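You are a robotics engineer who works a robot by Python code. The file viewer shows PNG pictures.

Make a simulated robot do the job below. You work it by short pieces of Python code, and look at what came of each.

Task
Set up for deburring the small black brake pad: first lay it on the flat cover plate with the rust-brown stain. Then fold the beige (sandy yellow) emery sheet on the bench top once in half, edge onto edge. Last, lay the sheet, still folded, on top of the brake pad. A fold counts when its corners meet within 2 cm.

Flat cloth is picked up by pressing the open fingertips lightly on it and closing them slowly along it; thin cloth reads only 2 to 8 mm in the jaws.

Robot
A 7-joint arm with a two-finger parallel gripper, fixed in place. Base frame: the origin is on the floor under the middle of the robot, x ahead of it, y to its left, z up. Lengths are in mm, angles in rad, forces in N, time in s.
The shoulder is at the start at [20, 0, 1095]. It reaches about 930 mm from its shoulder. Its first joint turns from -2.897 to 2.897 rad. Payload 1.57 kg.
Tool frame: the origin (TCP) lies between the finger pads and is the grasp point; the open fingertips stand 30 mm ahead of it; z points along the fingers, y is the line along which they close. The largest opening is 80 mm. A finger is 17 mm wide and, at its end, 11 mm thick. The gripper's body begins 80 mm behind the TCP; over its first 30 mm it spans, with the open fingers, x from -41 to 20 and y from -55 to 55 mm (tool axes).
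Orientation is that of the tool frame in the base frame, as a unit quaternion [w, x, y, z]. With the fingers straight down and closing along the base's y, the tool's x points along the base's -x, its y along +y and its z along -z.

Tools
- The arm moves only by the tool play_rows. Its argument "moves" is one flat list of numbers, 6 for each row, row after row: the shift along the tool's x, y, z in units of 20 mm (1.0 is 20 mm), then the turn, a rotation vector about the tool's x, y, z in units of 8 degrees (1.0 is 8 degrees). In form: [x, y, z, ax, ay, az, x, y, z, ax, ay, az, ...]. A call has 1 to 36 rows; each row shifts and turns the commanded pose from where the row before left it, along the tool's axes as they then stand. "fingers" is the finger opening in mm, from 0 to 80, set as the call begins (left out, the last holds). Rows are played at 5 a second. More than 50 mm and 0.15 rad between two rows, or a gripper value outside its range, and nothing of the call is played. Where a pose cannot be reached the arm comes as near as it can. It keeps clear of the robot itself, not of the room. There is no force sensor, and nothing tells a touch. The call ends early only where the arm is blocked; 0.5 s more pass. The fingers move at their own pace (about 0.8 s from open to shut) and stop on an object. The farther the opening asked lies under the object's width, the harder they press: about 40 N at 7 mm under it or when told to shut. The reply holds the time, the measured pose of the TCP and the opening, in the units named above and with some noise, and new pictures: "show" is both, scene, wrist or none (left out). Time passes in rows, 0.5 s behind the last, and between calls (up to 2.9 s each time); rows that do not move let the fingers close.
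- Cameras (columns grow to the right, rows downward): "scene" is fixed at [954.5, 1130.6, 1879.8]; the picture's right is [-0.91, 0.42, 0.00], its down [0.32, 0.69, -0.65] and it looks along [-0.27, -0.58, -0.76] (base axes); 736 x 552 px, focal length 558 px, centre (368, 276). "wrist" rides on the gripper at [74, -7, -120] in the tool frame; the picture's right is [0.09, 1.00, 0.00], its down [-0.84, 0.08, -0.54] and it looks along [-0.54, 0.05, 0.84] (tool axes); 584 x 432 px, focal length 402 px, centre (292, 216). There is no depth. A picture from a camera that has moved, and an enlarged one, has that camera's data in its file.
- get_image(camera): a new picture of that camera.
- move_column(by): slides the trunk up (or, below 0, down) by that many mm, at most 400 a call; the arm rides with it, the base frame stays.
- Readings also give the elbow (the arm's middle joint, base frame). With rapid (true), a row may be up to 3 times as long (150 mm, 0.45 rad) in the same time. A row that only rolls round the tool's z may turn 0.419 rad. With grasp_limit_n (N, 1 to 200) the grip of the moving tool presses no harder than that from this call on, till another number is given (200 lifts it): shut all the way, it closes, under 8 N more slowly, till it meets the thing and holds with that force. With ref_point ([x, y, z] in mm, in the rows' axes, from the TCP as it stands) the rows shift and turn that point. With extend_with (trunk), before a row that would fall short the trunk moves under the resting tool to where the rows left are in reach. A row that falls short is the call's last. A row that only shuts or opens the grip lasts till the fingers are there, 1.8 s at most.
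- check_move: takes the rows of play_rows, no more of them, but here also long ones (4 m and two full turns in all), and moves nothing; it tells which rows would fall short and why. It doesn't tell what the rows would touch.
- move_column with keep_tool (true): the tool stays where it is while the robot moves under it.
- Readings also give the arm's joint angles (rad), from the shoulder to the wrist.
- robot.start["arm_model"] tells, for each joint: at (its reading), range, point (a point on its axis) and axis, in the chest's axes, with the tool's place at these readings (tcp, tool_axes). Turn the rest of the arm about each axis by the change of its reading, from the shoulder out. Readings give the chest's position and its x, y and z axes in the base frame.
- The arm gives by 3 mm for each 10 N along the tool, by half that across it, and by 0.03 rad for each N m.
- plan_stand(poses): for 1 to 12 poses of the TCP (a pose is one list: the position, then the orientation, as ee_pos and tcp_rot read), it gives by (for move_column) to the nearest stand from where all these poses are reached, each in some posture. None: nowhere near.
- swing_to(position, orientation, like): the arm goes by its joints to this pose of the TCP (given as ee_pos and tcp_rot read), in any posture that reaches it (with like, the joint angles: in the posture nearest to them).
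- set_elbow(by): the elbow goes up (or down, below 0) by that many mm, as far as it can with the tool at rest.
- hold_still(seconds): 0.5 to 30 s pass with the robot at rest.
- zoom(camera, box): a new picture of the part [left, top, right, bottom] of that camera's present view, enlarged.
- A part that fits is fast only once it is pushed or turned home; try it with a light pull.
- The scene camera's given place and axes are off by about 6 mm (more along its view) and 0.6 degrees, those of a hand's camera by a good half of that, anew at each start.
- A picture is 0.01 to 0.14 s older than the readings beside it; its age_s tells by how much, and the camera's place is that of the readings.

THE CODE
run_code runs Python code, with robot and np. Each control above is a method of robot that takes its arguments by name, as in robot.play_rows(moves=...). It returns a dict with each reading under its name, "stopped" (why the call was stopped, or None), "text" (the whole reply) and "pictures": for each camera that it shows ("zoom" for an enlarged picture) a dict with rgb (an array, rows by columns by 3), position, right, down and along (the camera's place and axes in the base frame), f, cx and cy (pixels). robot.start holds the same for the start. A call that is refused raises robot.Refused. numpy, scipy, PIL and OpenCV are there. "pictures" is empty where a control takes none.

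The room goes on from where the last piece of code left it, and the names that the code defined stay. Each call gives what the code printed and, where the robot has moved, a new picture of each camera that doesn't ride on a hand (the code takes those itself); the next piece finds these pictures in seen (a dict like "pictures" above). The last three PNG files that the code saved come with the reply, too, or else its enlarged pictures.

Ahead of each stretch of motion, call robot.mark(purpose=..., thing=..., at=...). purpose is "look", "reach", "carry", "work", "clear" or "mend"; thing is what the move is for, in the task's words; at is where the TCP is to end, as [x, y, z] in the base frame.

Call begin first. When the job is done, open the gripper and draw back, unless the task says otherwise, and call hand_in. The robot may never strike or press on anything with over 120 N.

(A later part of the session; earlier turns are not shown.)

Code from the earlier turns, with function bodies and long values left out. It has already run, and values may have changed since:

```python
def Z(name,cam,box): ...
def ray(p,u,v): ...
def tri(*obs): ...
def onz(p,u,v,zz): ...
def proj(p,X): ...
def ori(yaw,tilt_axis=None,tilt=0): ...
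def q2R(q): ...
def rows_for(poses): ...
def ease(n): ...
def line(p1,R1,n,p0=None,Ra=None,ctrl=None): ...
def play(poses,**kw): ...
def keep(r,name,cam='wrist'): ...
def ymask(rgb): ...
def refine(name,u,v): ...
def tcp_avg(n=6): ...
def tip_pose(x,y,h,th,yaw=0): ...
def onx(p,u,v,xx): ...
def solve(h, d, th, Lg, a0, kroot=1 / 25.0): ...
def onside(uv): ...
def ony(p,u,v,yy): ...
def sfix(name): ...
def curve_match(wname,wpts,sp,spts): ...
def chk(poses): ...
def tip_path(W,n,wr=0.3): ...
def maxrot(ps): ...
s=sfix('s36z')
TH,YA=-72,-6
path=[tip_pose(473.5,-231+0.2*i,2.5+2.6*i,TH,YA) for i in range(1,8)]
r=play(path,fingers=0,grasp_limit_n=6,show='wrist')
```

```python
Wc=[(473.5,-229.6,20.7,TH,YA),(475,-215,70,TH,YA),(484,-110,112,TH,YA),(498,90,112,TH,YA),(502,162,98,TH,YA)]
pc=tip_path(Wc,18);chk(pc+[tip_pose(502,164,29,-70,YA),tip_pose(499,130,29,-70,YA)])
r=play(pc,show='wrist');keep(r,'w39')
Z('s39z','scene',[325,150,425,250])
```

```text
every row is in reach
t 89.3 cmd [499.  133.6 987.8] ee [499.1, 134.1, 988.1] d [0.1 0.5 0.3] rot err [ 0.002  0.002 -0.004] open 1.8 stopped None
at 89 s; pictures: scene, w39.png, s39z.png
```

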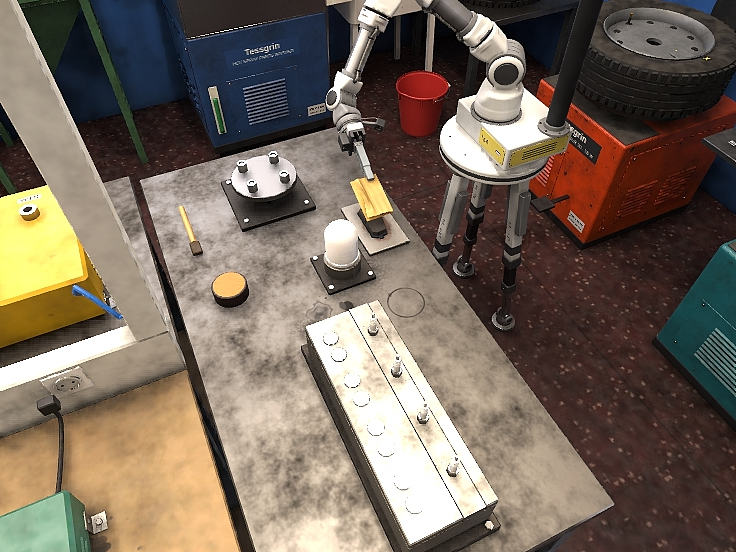

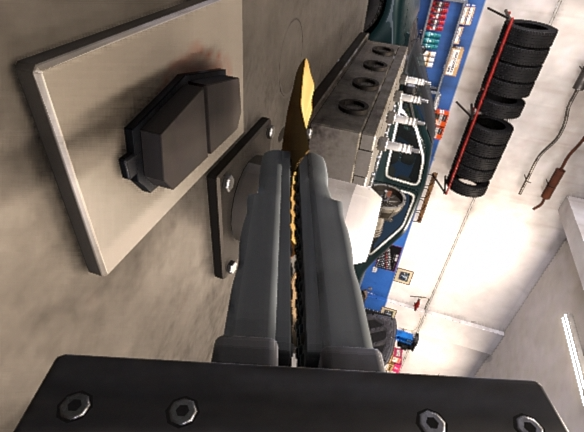

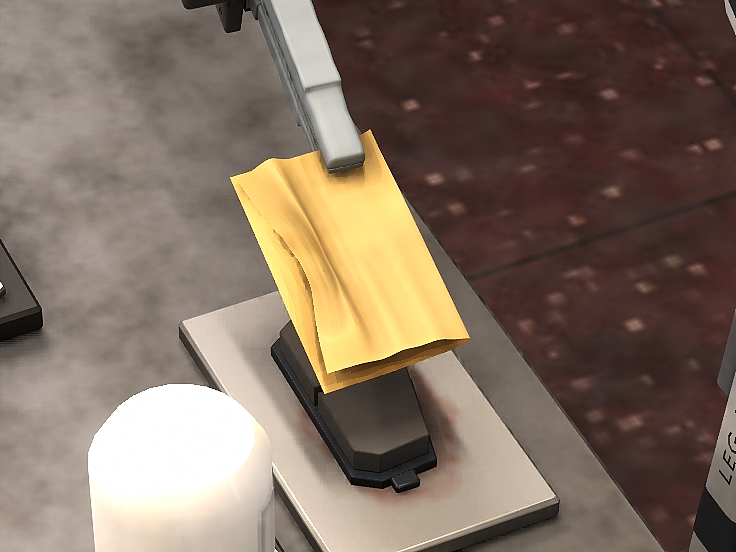

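```python
Z('w39z','wrist',[100,45,330,215])
s=sfix('s39z')
print('far crease corner',tri((s,470,339),('w39',306,58)))
print('plate corner',tri(('w39',37,68),('w_plate',69,88)),tri(('w39',105,273),('w_plate',41,323)))
print('pad top',tri(('w39',161,135),('w6',326,61)),tri(('w39',172,188),('w6',242,60)),tri(('w39',238,78),('w6',303,239)),tri(('w39',204,83),('w6',331,162)))
print('tab',tri(('w39',123,158),('w6',304,20)),tri(('w39',127,179),('w6',277,18)))
print('near corners',[onz(s,*uv,z_) for uv,z_ in (((371,130),982),((231,178),979),((326,392),945))])
```

```text
far crease corner (array([489.5, 260.8, 954.2]), [0.5, 0.5])
plate corner (array([464.2, 129.7, 894.9]), [1.6, 1.6]) (array([567.7, 130. , 895.4]), [0.2, 0.2])
pad top (array([507.2, 171.8, 910.4]), [0.2, 0.2]) (array([540.7, 174.2, 909.8]), [0.7, 0.7]) (array([509.5, 263.1, 908.8]), [0.0, 0.0]) (array([498.9, 218.3, 908.5]), [1.0, 1.0])
tab (array([516.6, 159. , 896.4]), [0.0, 0.0]) (array([528.1, 158.8, 896.3]), [0.3, 0.3])
near corners [array([482.8, 145.2, 982. ]), array([552.2, 145.3, 979. ]), array([556.9, 255.3, 945. ])]
at 89 s; pictures: w39z.png
```

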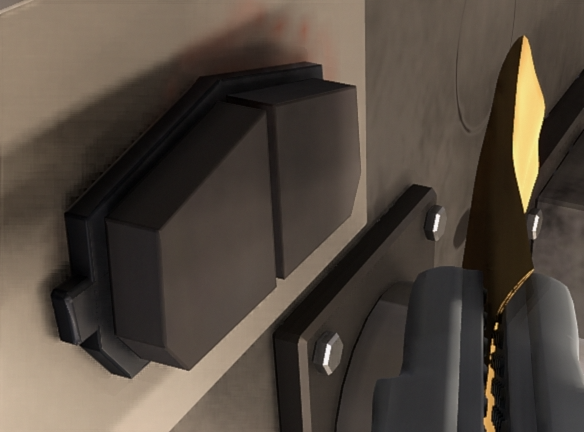

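```python
robot.mark(purpose='carry',thing='emery sheet',at=[float(v) for v in tip_pose(502,167.5,29,TH,YA)[0]])
r=play(tip_path([(502,162,98,TH,YA),(502,164,58,TH,YA),(502,167.5,37,TH,YA)],8),show='wrist');keep(r,'w40')
r=play(tip_path([(502,167.5,37,TH,YA),(502,167.5,29,TH,YA)],4),fingers=11,show='wrist');keep(r,'w41')
Z('w41z','wrist',[215,30,385,240]);Z('s41z','scene',[335,175,415,250])
```

```text
t 91.4 cmd [499.  139.1 926.8] ee [500.3, 139.9, 926.9] d [1.3 0.8 0.1] rot err [ 0.002  0.002 -0.004] open 1.8 stopped None
t 92.5 cmd [499.  139.1 918.8] ee [499.6, 139.7, 920.0] d [0.6 0.6 1.2] rot err [ 0.002  0.002 -0.004] open 10.9 stopped None
at 93 s; pictures: scene, w41.png, w41z.png, s41z.png
```

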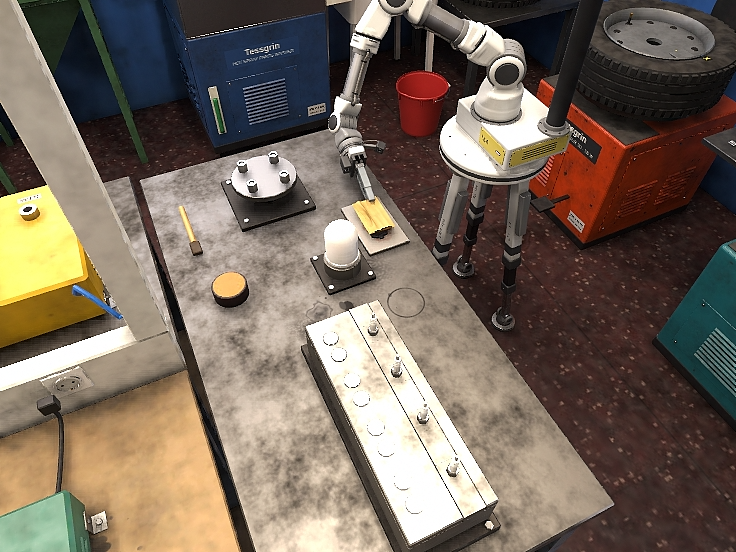

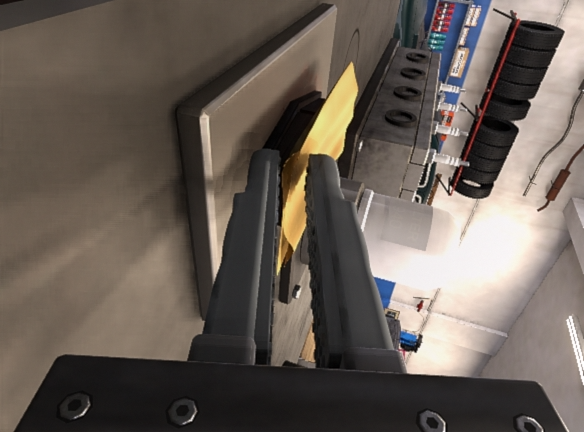

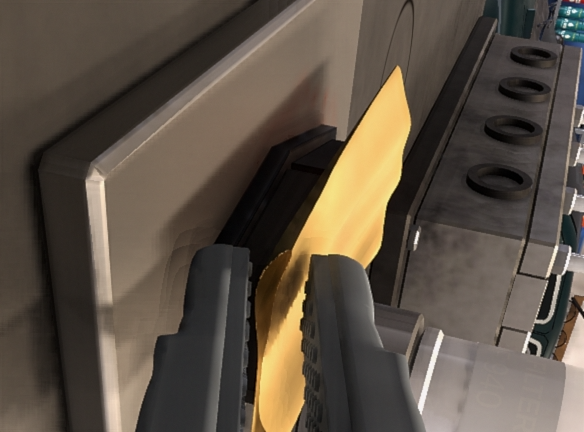

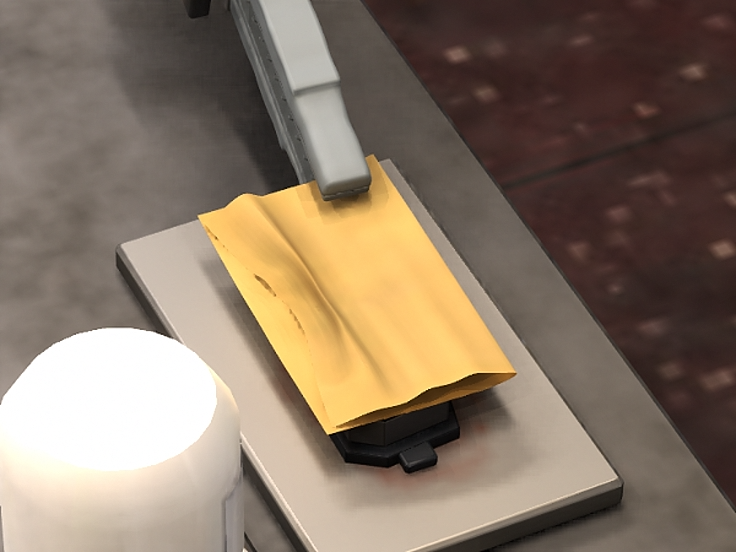

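```python
robot.mark(purpose='clear',thing='emery sheet',at=[float(v) for v in tip_pose(495,110,95,-60,YA)[0]])
r=play([tip_pose(502,167.5,29.7,TH,YA)],fingers=17,show='wrist');keep(r,'w42')
Z('w42z','wrist',[235,110,355,290])
```

```text
t 93.1 cmd [499.  139.1 919.5] ee [499.6, 139.8, 920.2] d [0.6 0.7 0.7] rot err [ 0.002  0.002 -0.004] open 16.9 stopped None
at 93 s; pictures: scene, w42.png, w42z.png
```

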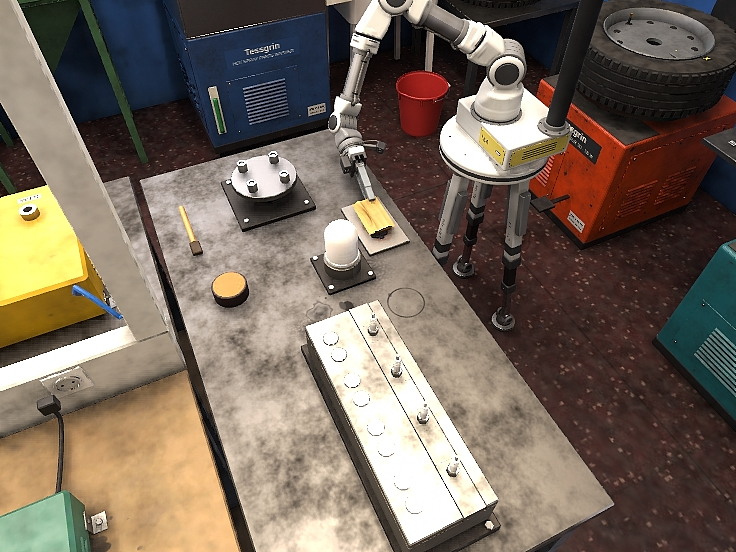

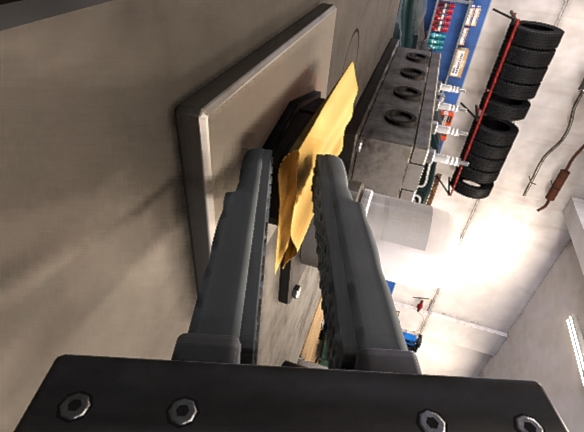

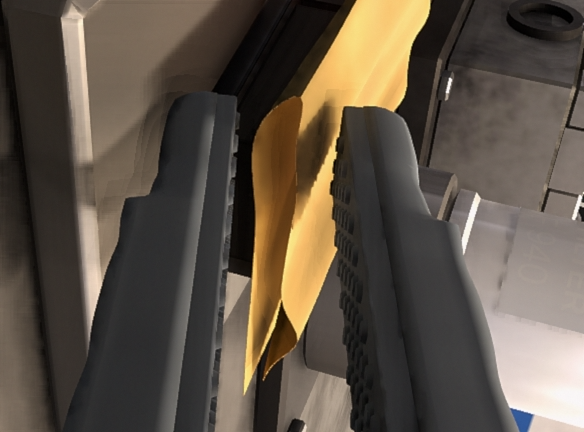

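```python
r=play(tip_path([(502,167.5,29.7,TH,YA),(500,148,33,TH,YA),(497.5,124,42,TH,YA),(496,108,80,-66,YA)],9))
r=play(tip_path([(496,108,80,-66,YA),(494,100,140,-45,YA)],5),fingers=80,grasp_limit_n=200,show='wrist');keep(r,'w43')
Z('s43z','scene',[343,188,405,245]);
```

```text
t 95.3 cmd [493.1  80.7 972.7] ee [490.8, 81.9, 973.6] d [-2.3  1.2  0.9] rot err [-0.002 -0.001  0.004] open 16.9 stopped None
t 96.8 cmd [ 491.8   78.9 1041.7] ee [491.7, 77.0, 1043.3] d [-0.1 -1.9  1.6] rot err [-0.002 -0.002  0.001] open 79.8 stopped None
at 97 s; pictures: scene, w43.png, s43z.png
```

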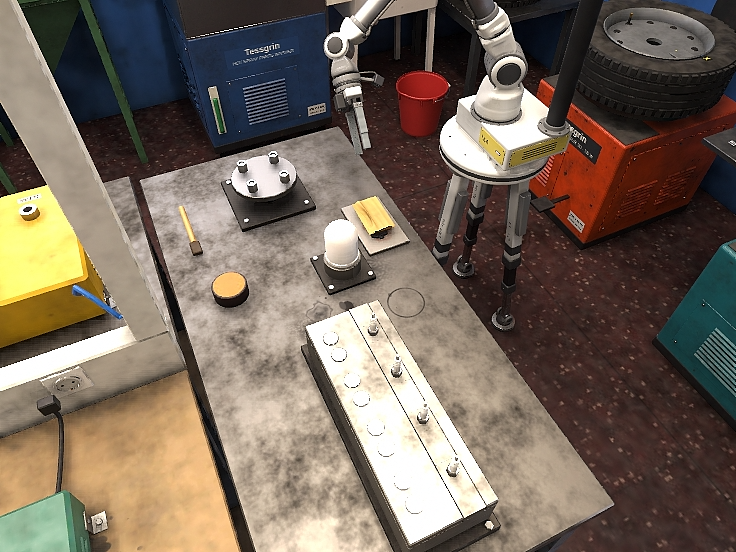

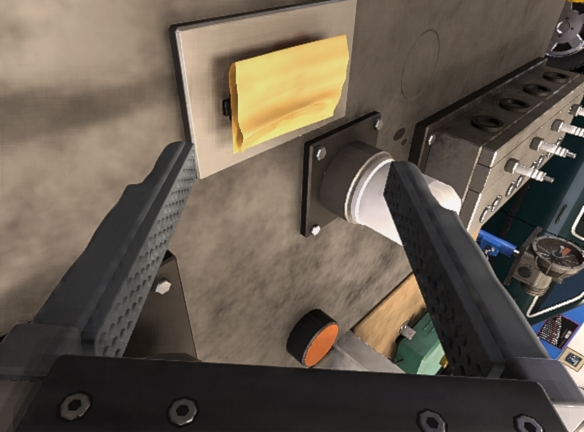

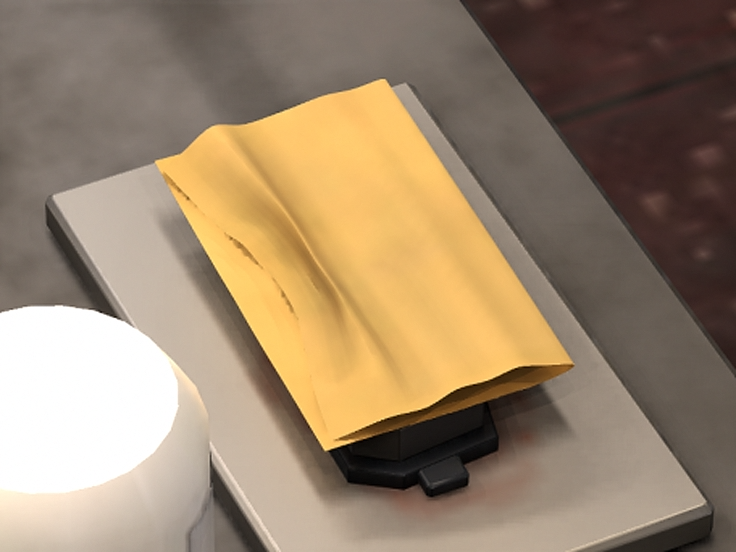

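```python
Z('w43z','wrist',[210,25,370,165])
s=sfix('s43z')
a=onz(s,157,162,911);b=onz(s,329,451,911);print('lower corners',a,b)
print('+y upper',ony(s,334,440,b[1]),ony(s,334,440,b[1]-3))
print('crease',onz(s,386,79,914),onz(s,574,366,914))
print('-y pair',ony('w42z',244,394,a[1]),ony('w42z',263,381,a[1]+3))
```

```text
lower corners [551.9 153.3 911. ] [556.3 268.8 911. ]
+y upper [554.9 268.8 914.3] [553.5 265.8 910.9]
crease [484.7 152.6 914. ] [488.5 270.7 914. ]
-y pair [551.4 153.3 910.9] [549.6 156.3 913.6]
at 97 s; pictures: w43z.png
```

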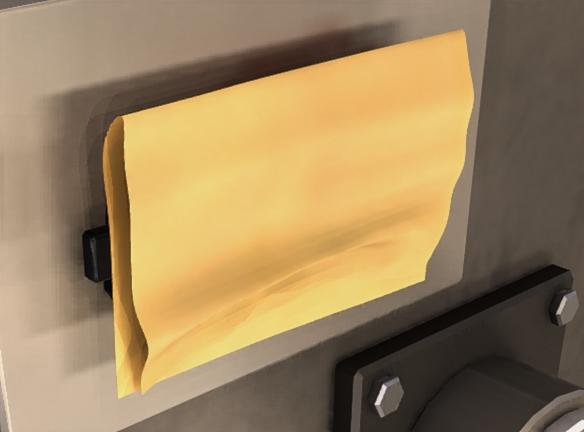

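Request:
hand_in()

```text
Handed in.
```

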